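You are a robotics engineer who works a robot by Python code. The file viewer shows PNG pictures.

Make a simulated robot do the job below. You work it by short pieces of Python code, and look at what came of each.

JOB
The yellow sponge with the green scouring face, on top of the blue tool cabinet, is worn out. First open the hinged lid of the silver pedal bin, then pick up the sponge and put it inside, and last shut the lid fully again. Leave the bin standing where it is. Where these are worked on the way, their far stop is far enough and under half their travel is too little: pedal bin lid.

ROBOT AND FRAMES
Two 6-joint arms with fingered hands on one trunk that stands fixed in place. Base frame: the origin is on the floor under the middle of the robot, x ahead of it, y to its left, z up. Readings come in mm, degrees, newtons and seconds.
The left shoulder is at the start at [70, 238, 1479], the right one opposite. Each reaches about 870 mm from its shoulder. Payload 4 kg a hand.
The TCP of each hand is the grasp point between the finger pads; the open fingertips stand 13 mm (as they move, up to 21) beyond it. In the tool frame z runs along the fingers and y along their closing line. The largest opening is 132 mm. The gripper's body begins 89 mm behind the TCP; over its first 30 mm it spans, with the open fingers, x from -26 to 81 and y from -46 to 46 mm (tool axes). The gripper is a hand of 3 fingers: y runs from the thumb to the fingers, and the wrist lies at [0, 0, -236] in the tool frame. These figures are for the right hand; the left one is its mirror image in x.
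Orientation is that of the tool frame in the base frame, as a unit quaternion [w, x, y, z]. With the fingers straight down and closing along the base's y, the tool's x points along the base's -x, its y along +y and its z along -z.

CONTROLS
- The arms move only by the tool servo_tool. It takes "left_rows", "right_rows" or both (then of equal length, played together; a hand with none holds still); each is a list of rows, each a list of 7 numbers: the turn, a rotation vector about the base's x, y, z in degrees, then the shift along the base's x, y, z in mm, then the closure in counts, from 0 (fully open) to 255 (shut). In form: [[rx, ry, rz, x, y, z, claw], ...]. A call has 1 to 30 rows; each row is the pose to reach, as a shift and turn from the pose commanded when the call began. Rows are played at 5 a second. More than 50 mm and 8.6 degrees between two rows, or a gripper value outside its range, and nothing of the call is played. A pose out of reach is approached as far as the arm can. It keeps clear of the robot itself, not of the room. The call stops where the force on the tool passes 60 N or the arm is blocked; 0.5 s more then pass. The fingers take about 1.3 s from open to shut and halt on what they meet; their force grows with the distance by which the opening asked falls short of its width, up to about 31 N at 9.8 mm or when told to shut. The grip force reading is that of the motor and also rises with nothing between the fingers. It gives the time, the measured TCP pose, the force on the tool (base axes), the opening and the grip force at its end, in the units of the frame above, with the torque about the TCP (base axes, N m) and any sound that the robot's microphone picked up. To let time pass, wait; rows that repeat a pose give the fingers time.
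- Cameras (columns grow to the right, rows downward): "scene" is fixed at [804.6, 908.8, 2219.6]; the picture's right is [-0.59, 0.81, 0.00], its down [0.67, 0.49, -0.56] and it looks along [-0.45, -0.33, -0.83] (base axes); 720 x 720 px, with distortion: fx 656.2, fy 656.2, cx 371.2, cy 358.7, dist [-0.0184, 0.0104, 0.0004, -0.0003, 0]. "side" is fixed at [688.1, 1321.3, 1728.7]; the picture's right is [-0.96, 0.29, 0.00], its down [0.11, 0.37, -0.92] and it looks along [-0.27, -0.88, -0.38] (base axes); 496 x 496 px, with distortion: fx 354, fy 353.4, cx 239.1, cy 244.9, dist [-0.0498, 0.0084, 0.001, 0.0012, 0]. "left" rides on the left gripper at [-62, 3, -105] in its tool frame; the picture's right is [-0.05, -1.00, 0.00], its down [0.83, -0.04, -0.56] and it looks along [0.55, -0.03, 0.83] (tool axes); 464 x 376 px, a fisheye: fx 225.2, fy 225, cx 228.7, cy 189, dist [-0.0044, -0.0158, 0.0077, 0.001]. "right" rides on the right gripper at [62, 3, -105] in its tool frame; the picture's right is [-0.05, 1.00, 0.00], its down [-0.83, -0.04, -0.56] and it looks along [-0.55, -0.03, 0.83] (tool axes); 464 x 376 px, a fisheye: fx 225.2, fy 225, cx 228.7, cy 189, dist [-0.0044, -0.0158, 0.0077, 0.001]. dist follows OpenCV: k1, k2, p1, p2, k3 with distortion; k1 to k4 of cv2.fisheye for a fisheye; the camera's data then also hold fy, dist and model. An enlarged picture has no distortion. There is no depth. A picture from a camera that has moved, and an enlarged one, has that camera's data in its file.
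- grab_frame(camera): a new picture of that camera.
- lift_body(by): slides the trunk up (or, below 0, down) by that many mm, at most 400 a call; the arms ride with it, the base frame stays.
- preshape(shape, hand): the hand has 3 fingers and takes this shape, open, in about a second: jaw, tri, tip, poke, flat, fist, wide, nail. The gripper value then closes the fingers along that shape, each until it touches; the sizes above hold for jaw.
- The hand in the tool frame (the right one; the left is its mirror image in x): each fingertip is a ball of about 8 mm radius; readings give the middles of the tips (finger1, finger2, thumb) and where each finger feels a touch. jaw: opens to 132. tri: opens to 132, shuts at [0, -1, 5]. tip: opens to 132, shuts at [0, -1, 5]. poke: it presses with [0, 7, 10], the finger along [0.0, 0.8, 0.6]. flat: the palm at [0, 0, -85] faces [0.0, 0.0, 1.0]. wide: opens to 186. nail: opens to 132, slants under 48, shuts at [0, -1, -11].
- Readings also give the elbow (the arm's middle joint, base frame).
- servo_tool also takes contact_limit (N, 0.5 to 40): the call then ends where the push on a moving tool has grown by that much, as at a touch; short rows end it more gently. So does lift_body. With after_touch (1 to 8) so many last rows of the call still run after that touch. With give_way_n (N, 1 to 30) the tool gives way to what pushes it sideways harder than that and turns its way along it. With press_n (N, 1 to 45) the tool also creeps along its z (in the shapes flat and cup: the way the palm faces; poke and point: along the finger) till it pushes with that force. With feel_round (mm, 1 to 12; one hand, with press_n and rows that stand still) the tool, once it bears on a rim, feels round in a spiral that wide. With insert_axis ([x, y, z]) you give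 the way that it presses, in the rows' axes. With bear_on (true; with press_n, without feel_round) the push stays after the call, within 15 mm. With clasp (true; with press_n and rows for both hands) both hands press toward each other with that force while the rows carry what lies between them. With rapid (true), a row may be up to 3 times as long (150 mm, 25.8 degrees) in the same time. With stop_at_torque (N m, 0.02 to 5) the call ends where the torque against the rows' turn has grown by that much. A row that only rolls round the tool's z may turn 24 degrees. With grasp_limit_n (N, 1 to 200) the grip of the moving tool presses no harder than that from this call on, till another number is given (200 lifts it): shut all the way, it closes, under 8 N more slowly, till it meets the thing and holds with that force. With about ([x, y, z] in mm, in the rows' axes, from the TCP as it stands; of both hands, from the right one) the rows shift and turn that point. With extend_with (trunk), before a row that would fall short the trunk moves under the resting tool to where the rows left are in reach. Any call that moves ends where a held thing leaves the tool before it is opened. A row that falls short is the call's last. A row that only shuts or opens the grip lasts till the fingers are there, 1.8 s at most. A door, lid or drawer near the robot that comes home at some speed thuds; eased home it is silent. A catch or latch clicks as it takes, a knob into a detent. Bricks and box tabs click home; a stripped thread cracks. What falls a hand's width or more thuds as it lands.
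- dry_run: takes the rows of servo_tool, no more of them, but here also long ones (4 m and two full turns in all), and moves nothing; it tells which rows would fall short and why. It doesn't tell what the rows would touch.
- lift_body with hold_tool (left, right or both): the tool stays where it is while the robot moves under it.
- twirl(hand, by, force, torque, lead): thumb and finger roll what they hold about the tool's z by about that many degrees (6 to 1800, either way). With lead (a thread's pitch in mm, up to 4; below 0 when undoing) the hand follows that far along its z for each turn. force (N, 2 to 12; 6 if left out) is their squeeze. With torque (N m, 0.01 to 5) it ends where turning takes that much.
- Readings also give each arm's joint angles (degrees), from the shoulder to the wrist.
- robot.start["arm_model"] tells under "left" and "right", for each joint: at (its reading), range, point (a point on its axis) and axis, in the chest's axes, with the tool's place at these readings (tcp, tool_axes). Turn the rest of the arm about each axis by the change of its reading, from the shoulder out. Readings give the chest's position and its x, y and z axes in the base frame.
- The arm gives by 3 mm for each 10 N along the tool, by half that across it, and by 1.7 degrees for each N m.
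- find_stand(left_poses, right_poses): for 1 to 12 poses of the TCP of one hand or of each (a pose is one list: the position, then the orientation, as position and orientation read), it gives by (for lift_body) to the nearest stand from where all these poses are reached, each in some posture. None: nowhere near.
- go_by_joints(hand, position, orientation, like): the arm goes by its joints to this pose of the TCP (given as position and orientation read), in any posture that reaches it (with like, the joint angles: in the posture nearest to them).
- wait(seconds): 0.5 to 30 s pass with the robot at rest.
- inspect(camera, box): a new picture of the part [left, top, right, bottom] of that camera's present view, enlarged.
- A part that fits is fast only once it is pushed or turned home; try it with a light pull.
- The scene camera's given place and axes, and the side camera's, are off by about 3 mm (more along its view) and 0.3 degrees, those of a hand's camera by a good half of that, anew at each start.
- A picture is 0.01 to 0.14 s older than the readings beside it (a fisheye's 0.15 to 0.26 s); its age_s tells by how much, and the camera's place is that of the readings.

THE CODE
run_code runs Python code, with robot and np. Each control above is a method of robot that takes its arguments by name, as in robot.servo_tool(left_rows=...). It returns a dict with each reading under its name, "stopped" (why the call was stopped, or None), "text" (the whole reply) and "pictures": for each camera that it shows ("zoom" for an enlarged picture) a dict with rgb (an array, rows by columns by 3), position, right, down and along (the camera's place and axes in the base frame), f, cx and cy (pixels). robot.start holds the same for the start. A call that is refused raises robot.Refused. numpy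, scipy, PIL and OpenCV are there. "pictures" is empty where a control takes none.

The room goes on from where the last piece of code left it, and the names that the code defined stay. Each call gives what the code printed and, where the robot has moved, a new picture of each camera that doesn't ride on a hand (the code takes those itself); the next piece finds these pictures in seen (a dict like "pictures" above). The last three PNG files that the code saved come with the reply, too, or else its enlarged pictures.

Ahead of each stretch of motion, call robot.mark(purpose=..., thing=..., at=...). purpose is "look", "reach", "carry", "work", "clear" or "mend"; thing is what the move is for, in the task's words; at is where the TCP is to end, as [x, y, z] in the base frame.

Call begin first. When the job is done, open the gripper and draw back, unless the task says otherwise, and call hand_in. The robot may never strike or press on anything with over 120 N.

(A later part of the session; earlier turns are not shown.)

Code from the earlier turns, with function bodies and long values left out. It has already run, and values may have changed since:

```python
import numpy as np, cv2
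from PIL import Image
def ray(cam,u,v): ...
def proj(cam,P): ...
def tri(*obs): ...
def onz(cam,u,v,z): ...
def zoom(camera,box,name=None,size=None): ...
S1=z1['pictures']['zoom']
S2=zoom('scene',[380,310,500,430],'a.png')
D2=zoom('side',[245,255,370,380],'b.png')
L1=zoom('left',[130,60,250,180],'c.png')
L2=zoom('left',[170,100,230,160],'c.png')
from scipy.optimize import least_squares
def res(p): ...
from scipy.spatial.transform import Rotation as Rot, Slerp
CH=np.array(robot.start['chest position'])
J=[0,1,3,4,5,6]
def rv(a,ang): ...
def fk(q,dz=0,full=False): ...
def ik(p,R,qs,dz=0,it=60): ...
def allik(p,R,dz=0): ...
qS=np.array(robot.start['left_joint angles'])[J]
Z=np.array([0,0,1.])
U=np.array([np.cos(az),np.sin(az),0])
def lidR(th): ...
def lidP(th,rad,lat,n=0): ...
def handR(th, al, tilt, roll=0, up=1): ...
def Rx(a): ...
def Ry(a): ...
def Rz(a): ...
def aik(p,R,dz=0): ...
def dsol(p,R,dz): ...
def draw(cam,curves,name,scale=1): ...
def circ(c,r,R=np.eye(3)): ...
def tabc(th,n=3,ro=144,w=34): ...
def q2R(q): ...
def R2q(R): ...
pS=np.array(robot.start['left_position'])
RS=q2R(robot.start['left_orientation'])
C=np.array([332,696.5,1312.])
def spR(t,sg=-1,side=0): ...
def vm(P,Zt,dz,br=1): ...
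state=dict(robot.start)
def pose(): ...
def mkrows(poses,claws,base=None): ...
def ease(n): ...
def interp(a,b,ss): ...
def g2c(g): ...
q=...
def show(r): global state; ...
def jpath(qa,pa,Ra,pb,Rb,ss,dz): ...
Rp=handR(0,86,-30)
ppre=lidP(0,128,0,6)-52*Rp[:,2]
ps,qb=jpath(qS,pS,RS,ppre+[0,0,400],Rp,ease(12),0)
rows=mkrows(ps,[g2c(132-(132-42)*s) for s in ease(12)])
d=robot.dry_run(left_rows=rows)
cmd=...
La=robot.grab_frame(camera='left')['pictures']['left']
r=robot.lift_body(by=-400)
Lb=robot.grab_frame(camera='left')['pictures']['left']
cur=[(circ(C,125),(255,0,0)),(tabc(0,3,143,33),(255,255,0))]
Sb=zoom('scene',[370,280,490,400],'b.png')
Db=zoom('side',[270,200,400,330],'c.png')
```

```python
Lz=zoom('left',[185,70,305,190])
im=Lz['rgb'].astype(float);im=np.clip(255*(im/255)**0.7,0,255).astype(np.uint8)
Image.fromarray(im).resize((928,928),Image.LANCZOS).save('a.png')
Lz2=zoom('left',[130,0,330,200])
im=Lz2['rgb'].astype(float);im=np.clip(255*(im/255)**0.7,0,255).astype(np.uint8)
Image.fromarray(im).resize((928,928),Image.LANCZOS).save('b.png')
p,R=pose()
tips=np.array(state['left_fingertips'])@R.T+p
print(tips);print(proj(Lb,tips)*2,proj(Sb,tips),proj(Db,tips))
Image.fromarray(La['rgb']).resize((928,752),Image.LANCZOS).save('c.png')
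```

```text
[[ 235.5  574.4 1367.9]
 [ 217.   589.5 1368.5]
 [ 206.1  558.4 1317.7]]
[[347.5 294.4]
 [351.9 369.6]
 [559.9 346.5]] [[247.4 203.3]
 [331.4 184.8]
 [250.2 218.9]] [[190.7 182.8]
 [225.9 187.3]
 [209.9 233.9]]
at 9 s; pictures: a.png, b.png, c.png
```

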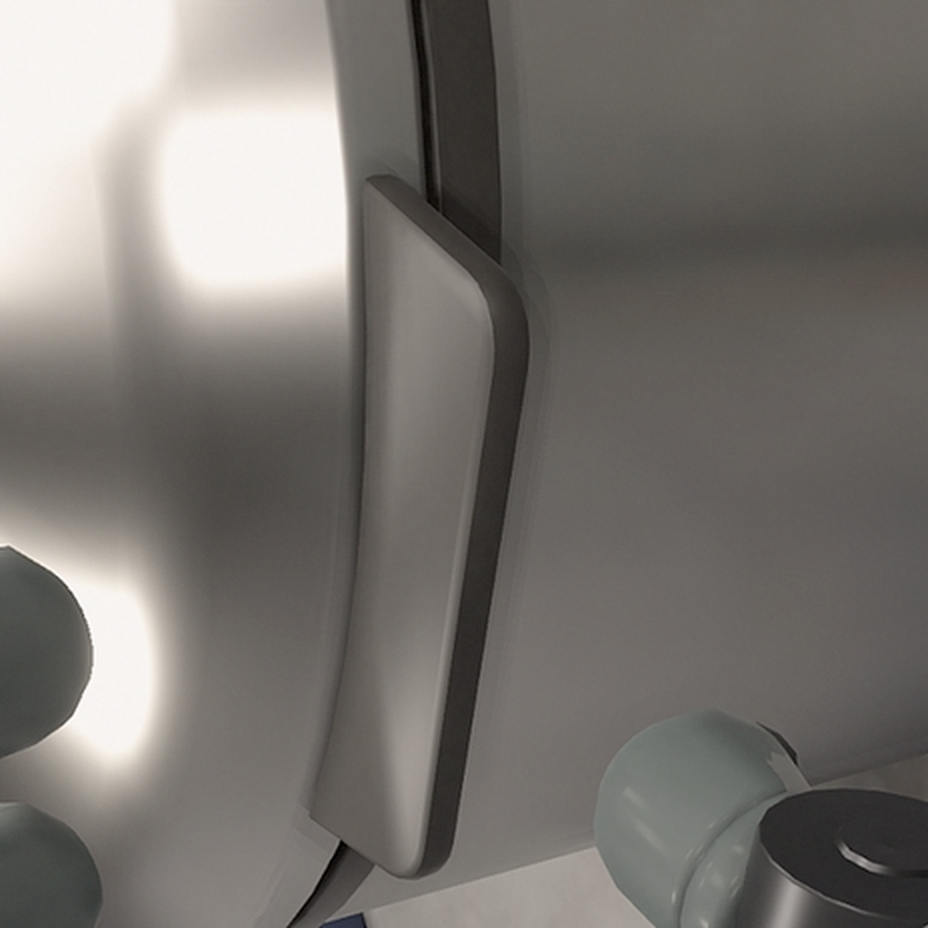

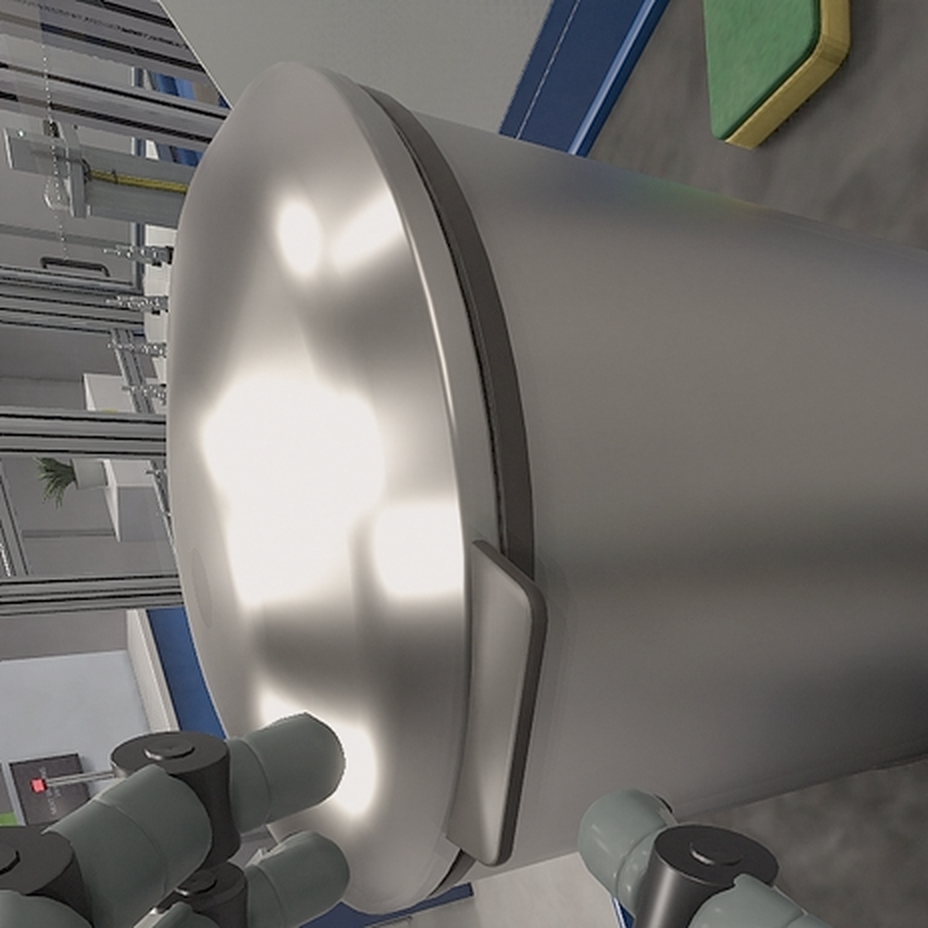

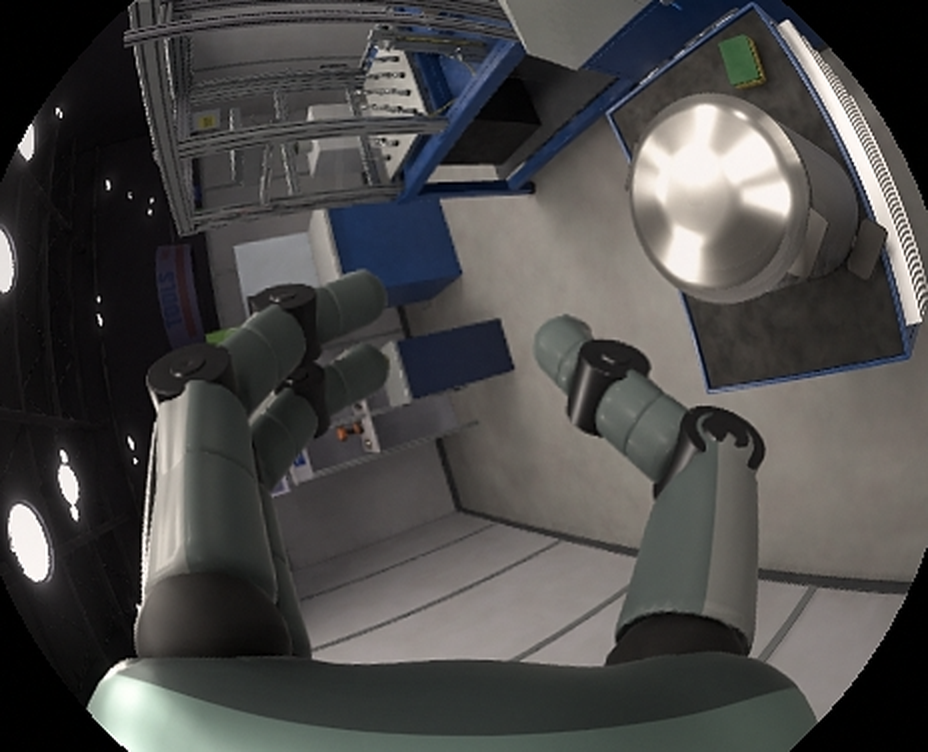

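```python
h=lambda x:(x+0.5)/2-0.5
A=tri((Lz,h(501),h(298)),(L2,219,295));B=tri((Lz,h(416),h(888)),(L2,76,447));Rn=tri((Lz,h(366),h(180)),(L2,168,228))
print(A,B,Rn)
# correct fixed cams by a small rotation
def corr(cam,w):
    c=dict(cam);R=Rot.from_rotvec(w).as_matrix()
    for k in ('right','down','along'): c[k]=R@cam[k]
    return c
def fitw(cam,P,uv):
    r=least_squares(lambda w:np.r_[(proj(corr(cam,w),P)-uv).ravel(),w*100],np.zeros(3));return r.x
wS=fitw(Sb,tips,np.array([(268,218),(349,200),(270,236)]));wD=fitw(Db,tips,np.array([(197,186),(231,191),(214,236)]))
print(np.degrees(wS)*10,np.degrees(wD)*10)
cS=lambda c:corr(c,wS);cD=lambda c:corr(c,wD)
print('top',tri((cS(S2),380,541),(cD(D2),252,103)),tri((cS(S2),380,541),(cD(D2),252,103),(Lz2,h(198),h(588)),(L1,28,208)))
print('tabS',tri((Lz,h(501),h(298)),(cS(S2),135,187)),tri((Lz,h(416),h(888)),(cS(S2),364,151)))
print('hinge',tri((cS(S1),325,465),(cD(D2),119,239)),tri((cS(S1),452,445),(cD(D2),246,271)))
# seam (lower edge of lid)
obs=[(Lz2,[(h(u),h(v)) for u,v in [(357,86),(395,130),(430,190),(460,280),(483,380),(495,470),(501,540),(461,855),(440,888)]]),
     (cD(D2),[(38,178),(60,212),(100,246),(260,294),(300,295),(350,290),(400,277),(440,255)]),
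     (cS(S1),[(130,352),(165,398),(215,441),(270,467),(310,475),(470,438),(515,404)])]
r=least_squares(res,[333,697,1308,124]);print('seam',r.x,np.array(r.fun))
# tab thickness
o,d=ray(Lz,h(470),h(560));o2,d2=ray(Lz,h(498),h(566));Mid=(A[0]+B[0])/2
def onplane(o,d,P,n): return o+d*((P-o)@n)/(d@n)
print(onplane(o,d,Mid,U),onplane(o2,d2,Mid,U))
# finger joints (side faces) -> tool frame
pT,RT=pose()
for n,u,v,x in (('f pip',184,368,-12-13),('f dip',286,295,-12-11),('th pip',727,428,-13),('th dip',618,356,-11)):
    o,d=ray(Lb,h(u),h(v));P=onplane(o,d,pT+RT[:,0]*x,RT[:,0]);print(n,RT.T@(P-pT))
```

```text
(array([ 257.6,  567.3, 1311.5]), [1.8, 1.8]) (array([ 208.2,  611.7, 1313.5]), [0.4, 0.4]) (array([ 277.4,  581.1, 1312.4]), [1.6, 1.6])
[-4.6 -0.3 -0.5] [0.1 2.2 3.2]
top (array([ 331.3,  693.1, 1348.4]), [0.3, 0.3]) (array([ 331.8,  694.5, 1348.5]), [1.4, 0.7, 1.6, 1.8])
tabS (array([ 255.1,  566.1, 1314. ]), [0.0, 0.0]) (array([ 207.4,  611.8, 1314.1]), [0.6, 0.6])
hinge (array([ 436. ,  753.6, 1315.3]), [1.0, 1.0]) (array([ 387.8,  801. , 1317. ]), [0.2, 0.2])
seam [ 330.4  693.1 1304.8  122.6] [-0.5 -1.  -0.3 -0.6 -0.4 -0.6 -0.2  1.1  1.5  1.8 -0.   0.6  0.6  0.4
 -0.2 -0.1  0.   0.9 -0.7  0.2  0.8  0.1 -2.7 -0.7]
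[ 237.5  585.1 1312. ] [ 236.6  585.9 1308.3]
f pip [-25.   42.9 -52.8]
f dip [-23.   36.4 -20.3]
th pip [-13.  -52.  -47.5]
th dip [-11.  -37.6 -19.2]
at 9 s; pictures: none, as the robot has not moved
```

```python
az=np.radians(46.8);U=np.array([np.cos(az),np.sin(az),0]);H=np.cross(Z,U)
C=np.array([331,693.5,1311.]);HG=C+121*U-4*Z
# for held poses: highest trunk reachable continuously from -398
dzf=np.arange(-398,16,8.)
for th in (40,45,50,55,60):
    print('th',th,'   alpha:',' '.join('%5d'%a for a in range(30,140,10)))
    for ti in range(10,55,5):
        s=[]
        for al in range(30,140,10):
            z=handR(th,al,ti)[:,2];m=vm(np.tile(lidP(th,135,0),(len(dzf),1)),np.tile(z,(len(dzf),1)),dzf)
            bad=np.where(m<1.5)[0];k=bad[0] if len(bad) else len(dzf)
            s.append('    -' if k==0 else '%5d'%dzf[k-1])
        print('   tilt %3d    '%ti,' '.join(s))
for dz in (-250,-200,-150,-100,-50,0):
    print('dz',dz,'min tilt; alpha:',' '.join('%4d'%a for a in range(10,120,10)))
    for th in (60,70,80,90,100,110):
        s=[]
        for al in range(10,120,10):
            tt=np.arange(-20,90,2.5);z=np.array([handR(th,al,t)[:,2] for t in tt]);m=vm(np.tile(lidP(th,135,0),(len(tt),1)),z,np.full(len(tt),dz))
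            ok=tt[m>1.5];s.append('%4d'%ok[0] if len(ok) else '   -')
        print('        th %3d          '%th,' '.join(s))
```

```text
th 40    alpha:    30    40    50    60    70    80    90   100   110   120   130
Traceback (most recent call last):
  File "code17", line 11, in <module>
    z=handR(th,al,ti)[:,2];m=vm(np.tile(lidP(th,135,0),(len(dzf),1)),np.tile(z,(len(dzf),1)),dzf)
                             ~~^^^^^^^^^^^^^^^^^^^^^^^^^^^^^^^^^^^^^^^^^^^^^^^^^^^^^^^^^^^^^^^^^^
  File "code11", line 6, in vm
    q4=np.arccos(np.clip(c,-1,1))+o1+o2
       ~~~~~~~~~~~~~~~~~~~~~~~~~~~~~^~~
ValueError: operands could not be broadcast together with shapes (52,) (3,)
at 9 s; pictures: none, as the robot has not moved
```

```python
o1=np.arctan2(31,320.4);o2=np.arctan2(29,315.5)
def tables():
  dzf=np.arange(-398,16,8.)
  for th in (40,45,50,55,60):
    print('th',th,'   alpha:',' '.join('%5d'%a for a in range(30,140,10)))
    for ti in range(10,55,5):
        s=[]
        for al in range(30,140,10):
            z=handR(th,al,ti)[:,2];m=vm(np.tile(lidP(th,135,0),(len(dzf),1)),np.tile(z,(len(dzf),1)),dzf)
            bad=np.where(m<1.5)[0];k=bad[0] if len(bad) else len(dzf)
            s.append('    -' if k==0 else '%5d'%dzf[k-1])
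        print('   tilt %3d    '%ti,' '.join(s))
  for dz in (-250,-200,-150,-100,-50,0):
    print('dz',dz,'min tilt; alpha:',' '.join('%4d'%a for a in range(10,120,10)))
    for th in (60,70,80,90,100,110):
        s=[]
        for al in range(10,120,10):
            tt=np.arange(-20,90,2.5);z=np.array([handR(th,al,t)[:,2] for t in tt]);m=vm(np.tile(lidP(th,135,0),(len(tt),1)),z,np.full(len(tt),dz))
            ok=tt[m>1.5];s.append('%4d'%ok[0] if len(ok) else '   -')
        print('        th %3d          '%th,' '.join(s))
tables()
```

```text
th 40    alpha:    30    40    50    60    70    80    90   100   110   120   130
   tilt  10         -     -     -     -     -     -     -     -  -246  -262  -270
   tilt  15         -     -     -     -     -     -     -  -254  -270  -278  -286
   tilt  20         -     -     -     -     -     -  -262  -278  -286  -294  -310
   tilt  25         -     -     -     -     -  -270  -278  -294  -302  -318  -326
   tilt  30         -     -     -     -  -278  -294  -302  -310  -326  -334  -350
   tilt  35      -302  -286  -286  -294  -302  -310  -318  -334  -342  -358  -366
   tilt  40      -302  -302  -310  -318  -326  -334  -342  -350  -366  -374  -382
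   tilt  45      -326  -334  -334  -342  -342  -350  -366  -374  -382  -390     -
   tilt  50      -358  -358  -358  -366  -366  -374  -382  -390  -398     -     -
th 45    alpha:    30    40    50    60    70    80    90   100   110   120   130
   tilt  10         -     -     -     -     -     -     -     -     -     -     -
   tilt  15         -     -     -     -     -     -     -     -  -230  -246  -254
   tilt  20         -     -     -     -     -     -     -     -  -254  -262  -270
   tilt  25         -     -     -     -     -     -     -  -262  -270  -278  -294
   tilt  30         -     -     -     -     -     -  -270  -278  -286  -302  -310
   tilt  35         -     -     -     -     -  -278  -286  -294  -310  -318  -334
   tilt  40      -270  -270  -278  -278  -286  -294  -310  -318  -326  -342  -350
   tilt  45      -294  -294  -302  -302  -310  -318  -326  -334  -350  -358  -366
   tilt  50      -326  -326  -326  -326  -334  -342  -350  -358  -366  -374  -390
th 50    alpha:    30    40    50    60    70    80    90   100   110   120   130
   tilt  10         -     -     -     -     -     -     -     -     -     -     -
   tilt  15         -     -     -     -     -     -     -     -     -     -     -
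   tilt  20         -     -     -     -     -     -     -     -     -     -     -
   tilt  25         -     -     -     -     -     -     -     -  -238  -246  -262
   tilt  30         -     -     -     -     -     -     -  -246  -254  -270  -278
   tilt  35         -     -     -     -     -     -  -254  -262  -270  -286  -302
   tilt  40         -     -     -     -     -  -262  -270  -286  -294  -302  -318
   tilt  45      -262  -262  -270  -270  -278  -286  -294  -302  -310  -326  -334
   tilt  50      -294  -294  -294  -294  -302  -302  -310  -318  -334  -342  -358
th 55    alpha:    30    40    50    60    70    80    90   100   110   120   130
   tilt  10         -     -     -     -     -     -     -     -     -     -     -
   tilt  15         -     -     -     -     -     -     -     -     -     -     -
   tilt  20         -     -     -     -     -     -     -     -     -     -     -
   tilt  25         -     -     -     -     -     -     -     -     -     -     -
   tilt  30         -     -     -     -     -     -     -     -     -  -230  -246
   tilt  35         -     -     -     -     -     -     -     -  -238  -254  -262
   tilt  40         -     -     -     -     -     -     -  -246  -262  -270  -286
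   tilt  45         -     -     -     -     -     -  -262  -270  -278  -286  -302
   tilt  50      -262  -254  -262  -262  -262  -270  -278  -286  -294  -310  -318
th 60    alpha:    30    40    50    60    70    80    90   100   110   120   130
   tilt  10         -     -     -     -     -     -     -     -     -     -     -
   tilt  15         -     -     -     -     -     -     -     -     -     -     -
   tilt  20         -     -     -     -     -     -     -     -     -     -     -
   tilt  25         -     -     -     -     -     -     -     -     -     -     -
   tilt  30         -     -     -     -     -     -     -     -     -     -     -
   tilt  35         -     -     -     -     -     -     -     -     -     -     -
   tilt  40         -     -     -     -     -     -     -     -  -222  -238  -254
   tilt  45         -     -     -     -     -     -     -  -230  -246  -254  -270
   tilt  50         -     -     -     -     -     -  -246  -254  -262  -278  -286
dz -250 min tilt; alpha:   10   20   30   40   50   60   70   80   90  100  110
        th  60             15   20   20   22   20   17   15   10    5    7   10
        th  70             25   27   30   32   32   32   30   25   25   27   27
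        th  80             32   37   40   42   42   42   42   42   42   45   45
        th  90             42   47   50   52   52   55   57   60   62   62   62
        th 100             52   60   65   70   72   75   77   77   77   80   80
        th 110              -    -    -    -    -    -    -    -    -    -    -
dz -200 min tilt; alpha:   10   20   30   40   50   60   70   80   90  100  110
        th  60             35    5    7    7    5    0   -7   -7   -5   -2    0
        th  70             12   17   20   20   17   17   12   12   15   17   17
        th  80             22   27   30   30   30   30   30   32   35   35   37
        th  90             30   35   40   42   42   45   50   50   52   52   55
        th 100             42   47   52   57   62   65   67   70   70   70   70
        th 110             67   75   80   82   85   85   87   87   87   87   87
dz -150 min tilt; alpha:   10   20   30   40   50   60   70   80   90  100  110
        th  60              -    -   -7  -15  -17  -17  -17  -17  -15  -12  -10
        th  70              0    2    5    5    2    0    2    5    5    7   10
        th  80             10   15   17   17   17   20   22   25   25   27   27
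        th  90             20   25   27   30   35   37   40   42   45   45   45
        th 100             32   40   45   50   52   57   60   60   62   62   62
        th 110             52   60   67   70   75   75   77   77   80   80   80
dz -100 min tilt; alpha:   10   20   30   40   50   60   70   80   90  100  110
        th  60              -    -   -5  -15  -20  -20  -20  -20  -20  -20  -17
        th  70              2  -10  -12  -10  -10   -7   -7   -5   -2    0    2
        th  80              2    5    5    7   10   10   12   15   17   20   20
        th  90             12   17   20   22   27   30   32   35   37   37   40
        th 100             27   32   37   42   45   47   52   52   55   55   55
        th 110             45   50   57   62   65   67   70   72   72   72   72
dz -50 min tilt; alpha:   10   20   30   40   50   60   70   80   90  100  110
        th  60              -    -    -  -20  -20  -20  -20  -20  -20  -20  -20
        th  70              -  -10  -15  -17  -17  -15  -15  -12  -10   -7   -5
        th  80             -2   -2    0    0    2    5    5    7   10   12   15
        th  90             10   12   15   17   20   22   25   27   30   32   32
        th 100             22   27   30   35   37   42   45   47   47   50   50
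        th 110             37   45   50   55   57   60   62   65   65   67   67
dz 0 min tilt; alpha:   10   20   30   40   50   60   70   80   90  100  110
        th  60              -    -    -  -20  -20  -20  -20  -20  -20  -20  -20
        th  70              -  -12  -17  -20  -20  -20  -20  -20  -17  -15  -12
        th  80             -5   -5   -5   -5   -2   -2    0    2    2    5    7
        th  90              7    7   10   12   15   17   20   22   22   25   27
        th 100             20   22   27   30   32   35   37   40   42   42   45
        th 110             35   40   45   47   52   55   57   60   60   62   62
at 9 s; pictures: none, as the robot has not moved
```

```python
def thumb_t(g): return np.array([0.2,-(g/2+9),3.8])
def cage(th,al,ti,rad,lat,n,g):
    R=handR(th,al,ti);return lidP(th,rad,lat,n)-R@thumb_t(g),R
def tolid(P,th):
    v=lidR(th).T@(np.array(P)-HG)+HG-C;return np.array([-v@U,v@H,v[2]])
def tipsW():
    p,R=pose();return np.array(state['left_fingertips'])@R.T+p
def dzn(): return state['chest position'][2]-CH[2]
def qnow(): return np.array(state['left_joint angles'])[J]
def check(ps,dz=None,pr=True):
    q=qnow();dz=dzn() if dz is None else dz
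    for p,R in ps:
        q,e=ik(p,R,q,dz)
        if pr: print(p,q,round(e,1),round(float(vm(p,R[:,2],dz)),1))
    return q
t0=tolid(tipsW()[2],0);print(t0)
ss=ease(6)
B=[t0,np.array([165,t0[1]/2,-16.]),np.array([150,0,-18.]),np.array([134.5,0,-16.5])]
ps=[]
for s in ss:
    b=(1-s)**3*B[0]+3*s*(1-s)**2*B[1]+3*s*s*(1-s)*B[2]+s**3*B[3]
    ps.append(cage(0,86-2*s,-30+1*s,b[0],b[1],b[2],42.3))
check(ps)
rows=mkrows(ps,[g2c(42)]*6,pose());print(np.array(rows))
d=robot.dry_run(left_rows=rows);print(d['text'])
if d['text'].startswith('every row'):
    robot.mark(purpose='reach',thing='pedal bin lid',at=[float(x) for x in ps[-1][0]])
    r=robot.servo_tool(left_rows=rows,contact_limit=4);show(r)
    print([tolid(t,0) for t in tipsW()])
    Lc=zoom('left',[150,90,330,270]);im=Lc['rgb'].astype(float);im=np.clip(255*(im/255)**0.7,0,255).astype(np.uint8)
    Image.fromarray(im).resize((928,928),Image.LANCZOS).save('a.png')
```

```text
[183.9  -1.4   6.7]
[ 217.9  572.3 1338.6] [  61.   133.4  109.9  -86.4   99.2 -137.3] 0.0 14.0
[ 223.8  579.3 1330.7] [  61.9  129.7  111.   -89.9  101.2 -136.6] 0.0 13.4
[ 230.5  587.  1325.1] [  62.4  126.2  111.6  -93.3  102.9 -136.4] 0.0 11.6
[ 236.9  594.4 1322.7] [  62.3  123.9  111.4  -96.   103.8 -136.4] 0.0 10.8
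[ 242.3  600.4 1322.3] [  61.7  122.7  110.9  -97.7  103.8 -136.5] 0.0 10.7
[ 245.9  604.3 1322.7] [  61.2  122.2  110.4  -98.6  103.6 -136.6] 0.0 10.9
[[ -0.2  -0.2   0.7   4.    5.   -7.  173.9]
 [ -0.   -0.3   1.1   9.9  12.  -14.9 173.9]
 [  0.1  -0.5   1.5  16.6  19.7 -20.5 173.9]
 [  0.3  -0.6   1.9  23.   27.1 -22.9 173.9]
 [  0.4  -0.7   2.2  28.4  33.1 -23.3 173.9]
 [  0.5  -0.8   2.5  32.   37.  -22.9 173.9]]
every row is in reach
left fingertips at the last pose, as now bent (base frame): [[266.0, 611.0, 1345.0], [247.0, 626.0, 1345.0], [239.0, 595.0, 1294.0]]
stopped: None | t 12.3
   left_position [246.2, 603.3, 1321.3]
   left_force [-0.5, -0.5, -0.2]
   left_torque [0.0, -0.01, -0.01]
   left_finger_gap 42.3
   left_grip_force 0.0
   left_fingertips [[-12.0, 29.0, 5.5], [11.9, 29.3, 5.2], [0.2, -30.1, 3.7]]
   left_joint angles [61.4, 122.6, 0.0, 110.5, -97.9, 103.6, -136.6]
   left_elbow [-70.4, 509.3, 1191.5]
   chest position [2.2, 1.1, 1081.1]
   ["left joints allow a turn about the tool's z of: [30.0, -300.0]"]
[array([103.7, -10. ,  32.9]), array([106.2,  13.8,  33.3]), array([135.2,  -0.9, -17.8])]
at 12 s; pictures: scene, side, a.png
```

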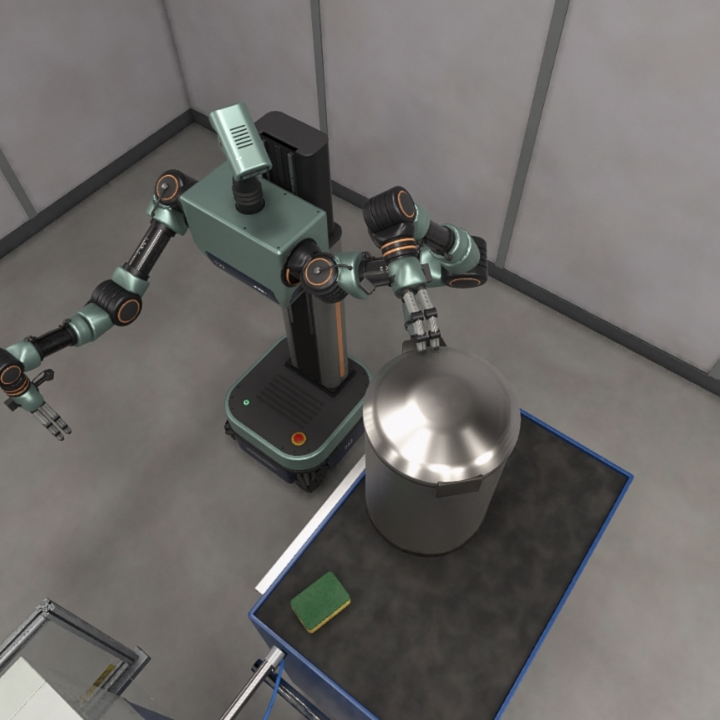

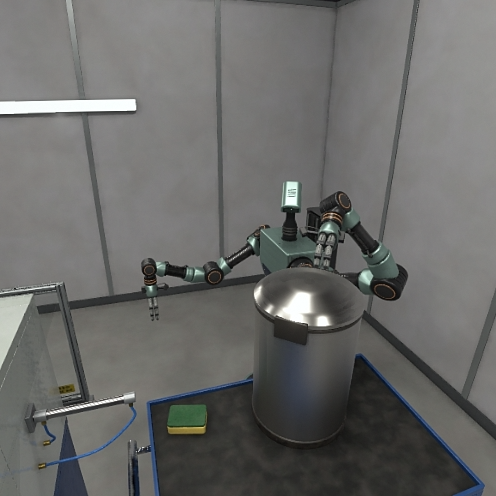

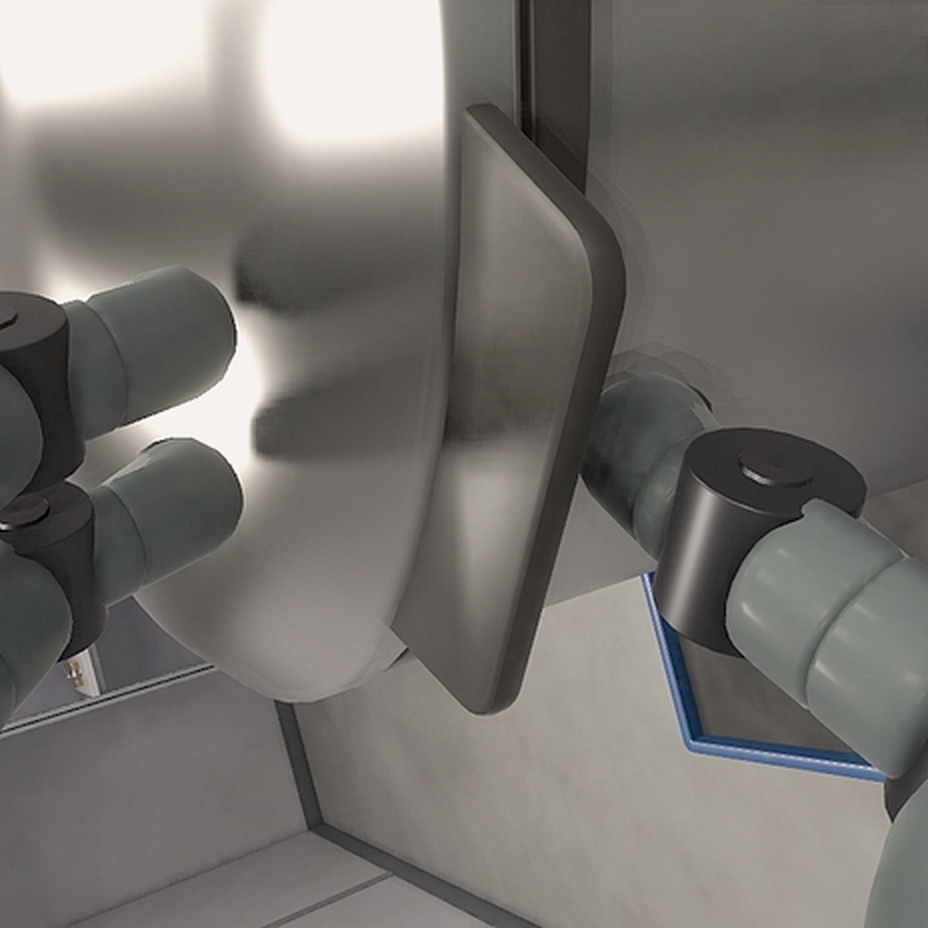

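```python
print(tri((Lc,h(603),h(243)),(Lz,h(501),h(298))),tri((Lc,h(480),h(727)),(Lz,h(416),h(888))))
from scipy.interpolate import PchipInterpolator as PI
TH1=[0,5,10,20,30,40,45]
f_ti=PI(TH1,[-29,-21,-13,-2,4,12,18]);f_al=PI(TH1,[84,85,87,93,101,108,110]);f_g=PI(TH1,[42,30,21,15,14,14,14])
def st1(th,n=-10.8,rad=133.5): return cage(th,float(f_al(th)),float(f_ti(th)),rad,0,n,float(f_g(th)))
check([st1(t) for t in range(0,46,5)])
tt=[0.3,2.5,5,7.5,10]
ps=[st1(t,-12 if t<3 else -10.8,134.3 if t<6 else 133.5) for t in tt]
rows=mkrows(ps,[g2c(float(f_g(t))) for t in tt],pose());print(np.array(rows))
d=robot.dry_run(left_rows=rows);print(d['text'])
def gam(z,name,size=928):
    im=np.clip(255*(z['rgb']/255.)**0.7,0,255).astype(np.uint8);Image.fromarray(im).resize((size,size),Image.LANCZOS).save(name)
if d['text'].startswith('every row'):
    robot.mark(purpose='work',thing='pedal bin lid',at=[float(x) for x in st1(45)[0]])
    r=robot.servo_tool(left_rows=rows,contact_limit=8);show(r)
    print([tolid(t,10) for t in tipsW()])
    Ld=zoom('left',[150,90,330,270]);gam(Ld,'a.png')
    Dd=zoom('side',[230,230,390,460])
    draw(cD(Dd),[(circ(lidP(10,0,0,-6),123,lidR(10)),(255,0,0)),(circ([C[0],C[1],960],123),(0,255,0)),(tabc(10,2,144,33),(255,255,0))],'b.png',1.6)
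```

```text
(array([ 263.3,  582.6, 1300.7]), [0.1, 0.1]) (array([ 208.3,  618.7, 1311.1]), [1.1, 1.1])
[ 246.6  605.  1328.3] [  59.7  124.4  109.2  -97.   101.6 -136.7] 0.0 12.9
[ 244.6  601.8 1345.6] [  59.3  127.4  108.7  -95.8   97.6 -137.9] 0.0 17.0
[ 244.4  601.  1363.9] [  59.4  129.4  107.4  -94.6   93.5 -140.2] 0.0 18.0
[ 246.5  603.2 1384. ] [  57.6  132.4  103.3  -90.8   88.7 -143.6] 0.0 15.0
[ 250.4  607.6 1404.4] [  54.4  135.5   97.   -85.1   84.4 -148.2] 0.0 11.8
[ 255.9  613.9 1424.7] [  49.4  138.7   87.9  -76.9   81.4 -154.3] 0.0 8.5
[ 262.6  621.7 1444.4] [  43.4  141.1   77.4  -68.3   80.3 -160.8] 0.0 6.0
[ 270.3  630.8 1463.3] [  37.3  142.8   66.8  -60.5   80.1 -166.6] 0.0 4.3
[ 278.9  640.9 1481.1] [  30.9  144.    56.1  -53.6   80.7 -171.4] 0.0 3.1
[ 288.2  651.9 1497.8] [  25.4  144.8   47.6  -48.9   80.2 -172. ] 7.3 2.3
[[  0.3  -0.3   0.2  -0.4   0.8   6.8 175.4]
 [  1.5  -0.9  -0.2  -1.5  -0.8  14.4 186.2]
 [  2.8  -1.7  -0.8  -2.2  -2.1  24.4 197. ]
 [  4.2  -2.7  -1.7  -2.   -2.3  33.2 207.1]
 [  5.2  -3.6  -2.8  -1.8  -2.3  42.6 214.4]]
every row is in reach
left fingertips at the last pose, as now bent (base frame): [[263.0, 606.0, 1389.0], [245.0, 621.0, 1389.0], [239.0, 596.0, 1335.0]]
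stopped: stopped in row 5 (left hand): the held thing left the tool; the commanded pose is now the measured one | t 14.4
   left_position [243.8, 601.5, 1355.7]
   left_force [-0.9, -1.1, -0.4]
   left_torque [-0.05, 0.06, 0.04]
   left_finger_gap 21.8
   left_grip_force 0.1
   left_fingertips [[-11.9, 18.3, 4.9], [12.0, 17.3, 4.9], [0.3, -22.6, 5.3]]
   left_joint angles [60.1, 128.5, 0.0, 108.7, -95.5, 95.8, -138.6]
   left_elbow [-90.8, 488.2, 1206.6]
   chest position [2.3, 1.1, 1081.1]
   ["left joints allow a turn about the tool's z of: [30.0, -310.0]", 'stopped in row 5 (left hand): the held thing left the tool; the commanded pose is now the measured one']
[array([121.4, -10.4,  17.6]), array([123.5,  13.4,  16.4]), array([131.8,   0.6, -22.3])]
at 14 s; pictures: scene, side, a.png, b.png
```

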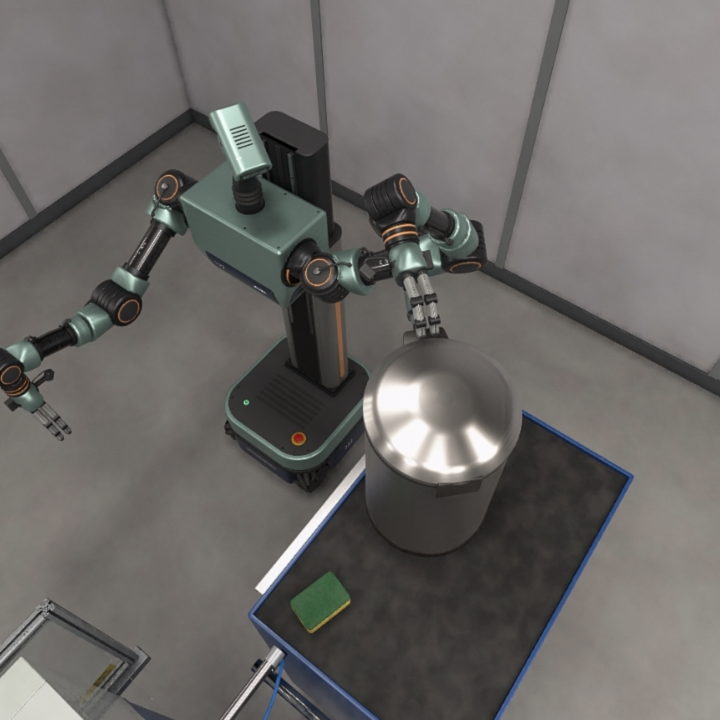

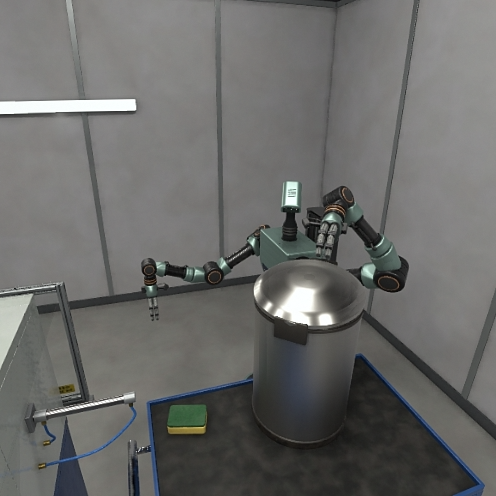

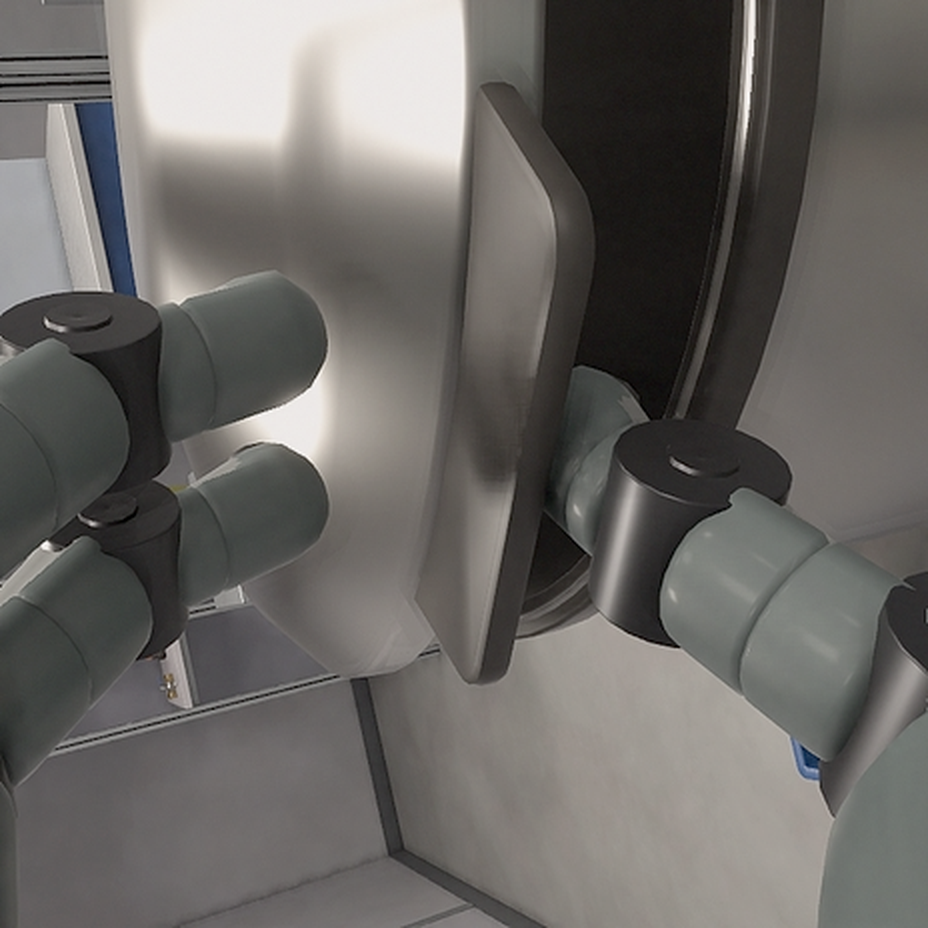

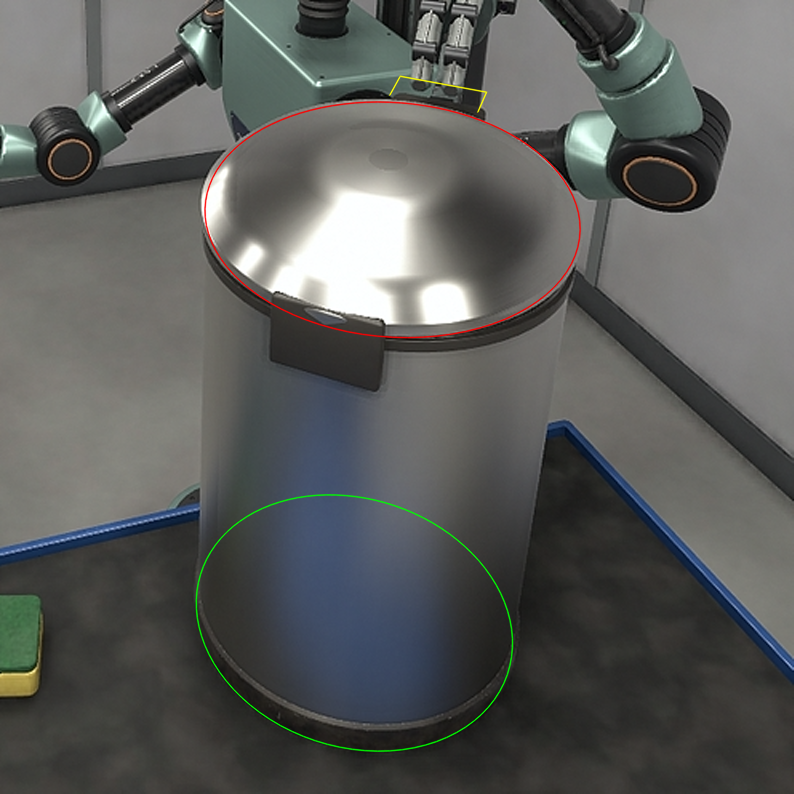

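```python
print(r['text'])
g=robot.grab_frame(camera='left');print(g.keys(),g['text'])
def fitth(cam,pts,model,th0):
    r_=least_squares(lambda t:(proj(cam,np.array([lidP(t[0],*m) for m in model]))-np.array(pts)).ravel(),[th0]);return r_.x[0],r_.fun
tabm=[(144,-33,2),(144,33,2),(116.5,-39,2)]
print('closed check',fitth(Lc,[(h(603),h(243)),(h(480),h(727)),(h(466),h(108))],tabm,0))
print('now',fitth(Ld,[(h(558),h(205)),(h(470),h(695)),(h(481),h(86))],tabm,7))
print([tolid(t,7.4) for t in tipsW()])
zoom('side',[262,305,322,355],'a.png');zoom('scene',[425,462,495,512],'b.png')
```

```text
clock: 14.4
left_position: [243.8, 601.5, 1355.7]
left_orientation: [0.18, 0.279, 0.791, 0.514]
left_force: [-0.9, -1.1, -0.4]
left_torque: [-0.05, 0.06, 0.04]
left_finger_gap: 21.8
left_grip_force: 0.1
left_shape: jaw
left_fingertips: [[-11.9, 18.3, 4.9], [12.0, 17.3, 4.9], [0.3, -22.6, 5.3]]
left_touch: [-, -, [-0.6, -14.6, 2.8]]
left_joint angles: [60.1, 128.5, 0.0, 108.7, -95.5, 95.8, -138.6]
left_elbow: [-90.8, 488.2, 1206.6]
right_position: [656.3, -236.2, 760.3]
right_orientation: [-0.001, 0.0, 1.0, -0.001]
right_force: [-0.5, -0.7, -0.1]
right_torque: [-0.02, 0.0, 0.0]
right_finger_gap: 131.9
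right_grip_force: 0.0
right_shape: jaw
right_fingertips: [[11.7, 74.4, 4.8], [-11.9, 73.9, 4.6], [0.1, -75.0, 4.1]]
right_joint angles: [54.3, 0.0, 0.0, 55.6, -0.1, -109.9, -90.0]
right_elbow: [347.8, -238.3, 919.8]
left joints allow a turn about the tool's z of: [30.0, -310.0]
trunk travel left (down, up): [-527.0, 413.0]
chest position: [2.3, 1.1, 1081.1]
chest axes: [[1.0, 0.0, -0.0019], [0.0, 1.0, -0.0011], [0.0019, 0.0011, 1.0]]
stopped in row 5 (left hand): the held thing left the tool; the commanded pose is now the measured one
dict_keys(['stopped', 'text', 'taken', 'pictures']) taken
closed check (np.float64(0.43739647753714134), array([ 2.3, 13.9,  5.5,  6.6, -3.2, -2.1]))
now (np.float64(7.509622686949357), array([ 2.9, 14.5,  2. ,  8.2, -3.9, -2.3]))
[array([120.2, -10.4,  28.6]), array([122.3,  13.4,  27.5]), array([132.4,   0.6, -10.8])]
at 14 s; pictures: a.png, b.png
```

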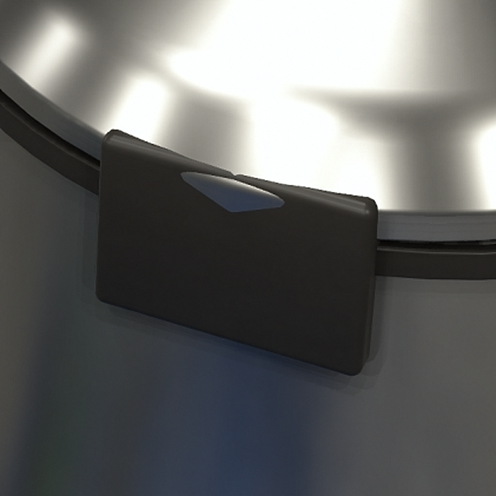

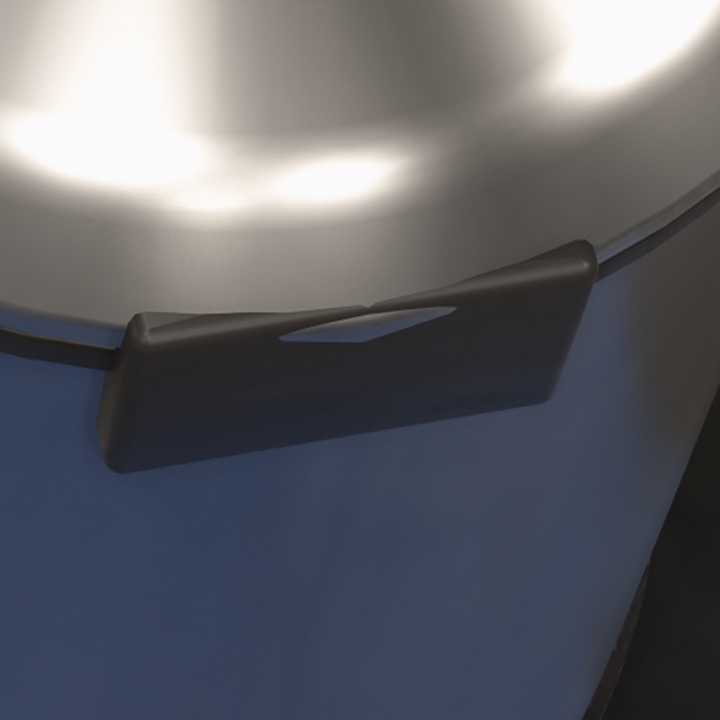

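```python
HG=C+123*U-6*Z
def pinch(th,al,ti,rad=135,lat=0,n=0):
    R=handR(th,al,ti);return lidP(th,rad,lat,n)-R@np.array([0,-0.5,4.5]),R
TH1=[10,20,30,40,45]
f_ti=PI(TH1,[-14,-3,4,13,19]);f_al=PI(TH1,[87,91,97,104,107])
def st1(th): return pinch(th,float(f_al(th)),float(f_ti(th)))
check([st1(t) for t in range(10,46,5)])
ps=[st1(10.2)]*2
rows=mkrows(ps,[235,255],pose());print(np.array(rows))
r=robot.servo_tool(left_rows=rows,grasp_limit_n=5);show(r);print(r.get('left_touch'))
print([tolid(t,10.2) for t in tipsW()])
Ld=zoom('left',[150,90,330,270]);gam(Ld,'a.png')
print('now',fitth(Ld,[(h(558),h(205)),(h(470),h(695)),(h(481),h(86))],tabm,7))
```

```text
[ 239.5  595.7 1358. ] [  60.3  129.4  108.4  -93.7   95.  -139.8] 0.0 18.0
[ 243.   599.7 1379.8] [  57.3  133.2  103.8  -90.1   89.8 -142.8] 0.0 14.1
[ 247.9  605.1 1401.1] [  53.5  136.7   97.6  -85.2   85.4 -146.8] 0.0 10.6
[ 254.   611.9 1421.8] [  48.6  139.9   89.3  -78.6   82.4 -152. ] 0.0 7.4
[ 261.3  620.1 1441.6] [  43.2  142.2   80.   -71.5   80.8 -157.8] 0.0 5.0
[ 269.7  629.5 1460.3] [  37.9  143.6   70.5  -64.8   79.8 -163.2] 0.0 3.5
[ 279.2  640.  1477.8] [  32.5  144.4   61.   -58.4   79.2 -168. ] 0.0 2.7
[ 289.8  651.5 1494. ] [  27.6  144.8   52.9  -53.4   78.1 -171.1] 0.0 2.3
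[[  0.3   0.3  -1.5  -4.2  -5.7   3.2 235. ]
 [  0.3   0.3  -1.5  -4.2  -5.7   3.2 255. ]]
stopped: None | t 17.1
   left_position [238.3, 595.8, 1358.3]
   left_force [-0.1, -0.8, -0.1]
   left_torque [0.01, -0.01, 0.02]
   left_finger_gap 8.1
   left_grip_force 5.2
   left_fingertips [[-12.5, 9.6, 4.1], [12.1, 9.7, 4.5], [-0.2, -11.0, 2.8]]
   left_joint angles [60.6, 129.9, 0.0, 108.4, -93.2, 95.0, -140.2]
   left_elbow [-94.9, 482.8, 1208.5]
   chest position [2.0, 0.9, 1081.1]
   ["left joints allow a turn about the tool's z of: [30.0, -310.0]"]
[[-12.5, 2.8, 6.2], [10.6, 2.0, 6.6], [0.0, -3.9, 1.1]]
[array([133.1, -11.5,   9.1]), array([134. ,  13.1,   9.2]), array([140. ,   0.5, -10.5])]
now (np.float64(7.258254643139856), array([ -1.4,  -5.4,   6.3, -14.2,  -6.3, -11.9]))
at 17 s; pictures: scene, side, a.png
```

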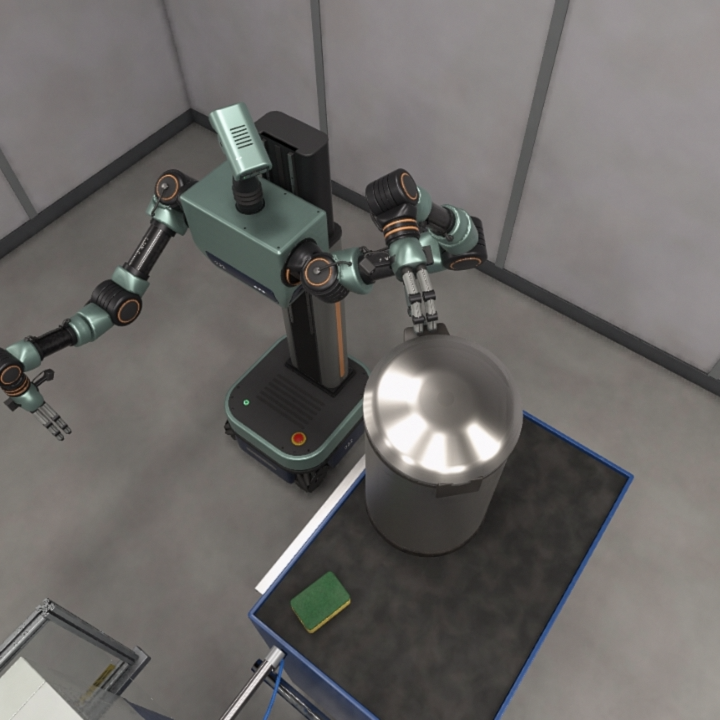

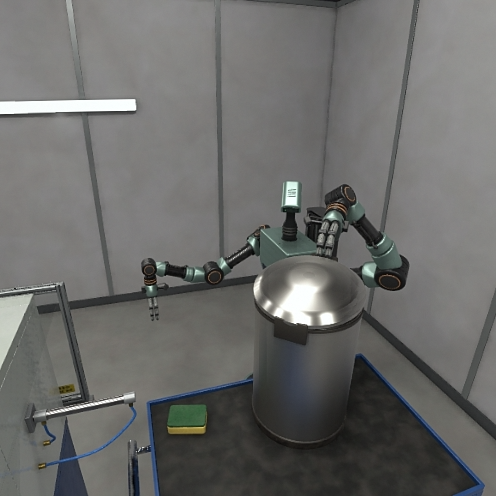

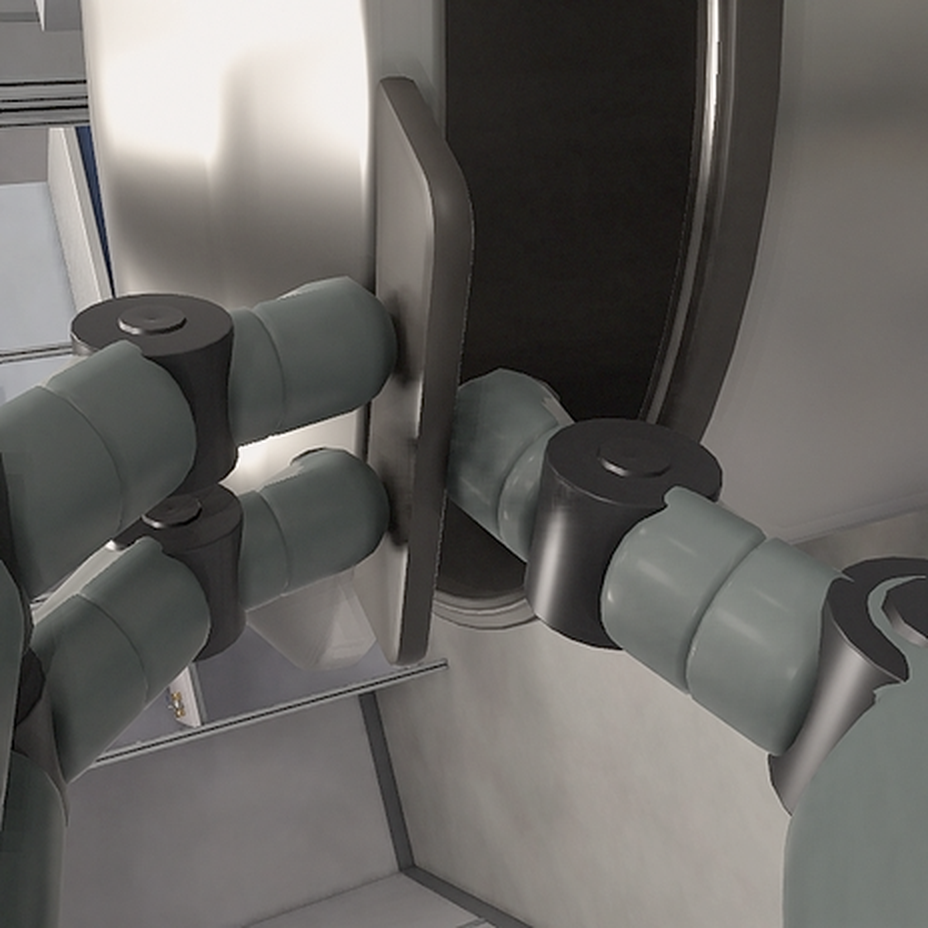

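```python
TH1=[10.2,20,30,37,44]
f_ti=PI(TH1,[-13.8,-3,5,12,19]);f_al=PI(TH1,[87,91,97,101,104]);f_r=PI(TH1,[136.2,135.6,135.3,135.2,135.2])
def st1(th): return pinch(th,float(f_al(th)),float(f_ti(th)),float(f_r(th)))
tt=10.2+(44-10.2)*ease(14)
ps=[st1(t) for t in tt];check(ps[-3:])
rows=mkrows(ps,[255]*len(ps),pose())
d=robot.dry_run(left_rows=rows);print(d['text'])
def lidcur(th): return [(circ(lidP(th,0,0,-6),123,lidR(th)),(255,0,0)),(circ([C[0],C[1],960],123),(0,255,0)),(circ([C[0],C[1],1305],123),(0,255,0)),(tabc(th,2,144,33),(255,255,0))]
if d['text'].startswith('every row'):
    r=robot.servo_tool(left_rows=rows,grasp_limit_n=5);show(r);print(r.get('left_touch'))
    print([tolid(t,44) for t in tipsW()])
    Ld=zoom('left',[150,90,330,270]);gam(Ld,'a.png')
    Dd=zoom('side',[200,190,470,460]);draw(cD(Dd),lidcur(44),'b.png',1.6)
    Sd=zoom('scene',[320,280,600,560]);draw(cS(Sd),lidcur(44),'c.png',1.2)
```

```text
[ 280.7  641.3 1480.4] [  33.6  144.3   63.7  -61.    77.1 -166. ] 0.0 2.9
[ 284.5  645.5 1486.4] [  31.5  144.6   60.4  -59.1   76.9 -167.4] 0.0 2.5
[ 287.5  648.8 1490.9] [  29.8  144.9   57.8  -57.6   76.9 -168.4] 0.0 2.2
every row is in reach
left fingertips at the last pose, as now bent (base frame): [[300.0, 645.0, 1500.0], [286.0, 664.0, 1496.0], [287.0, 646.0, 1480.0]]
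stopped: None | t 20.3
   left_position [287.9, 648.2, 1492.4]
   left_force [-1.5, -2.0, 0.5]
   left_torque [0.0, 0.07, -0.02]
   left_finger_gap 5.7
   left_grip_force 5.3
   left_fingertips [[-12.4, 9.8, 4.8], [11.2, 9.0, 4.9], [-0.1, -9.8, 1.9]]
   left_joint angles [29.7, 145.3, 0.0, 57.5, -57.7, 77.0, -168.5]
   left_elbow [-33.1, 417.4, 1324.8]
   chest position [1.7, -0.4, 1081.6]
   ["left joints allow a turn about the tool's z of: [0.0, -340.0]"]
[[-10.4, 2.5, 2.8], [11.7, 2.5, 2.7], [-0.1, -2.5, 4.9]]
[array([142.2, -12. ,  10.7]), array([136.3,  10.9,  10. ]), array([135.8,  -0.8,  -8.7])]
at 20 s; pictures: scene, side, a.png, b.png, c.png
```

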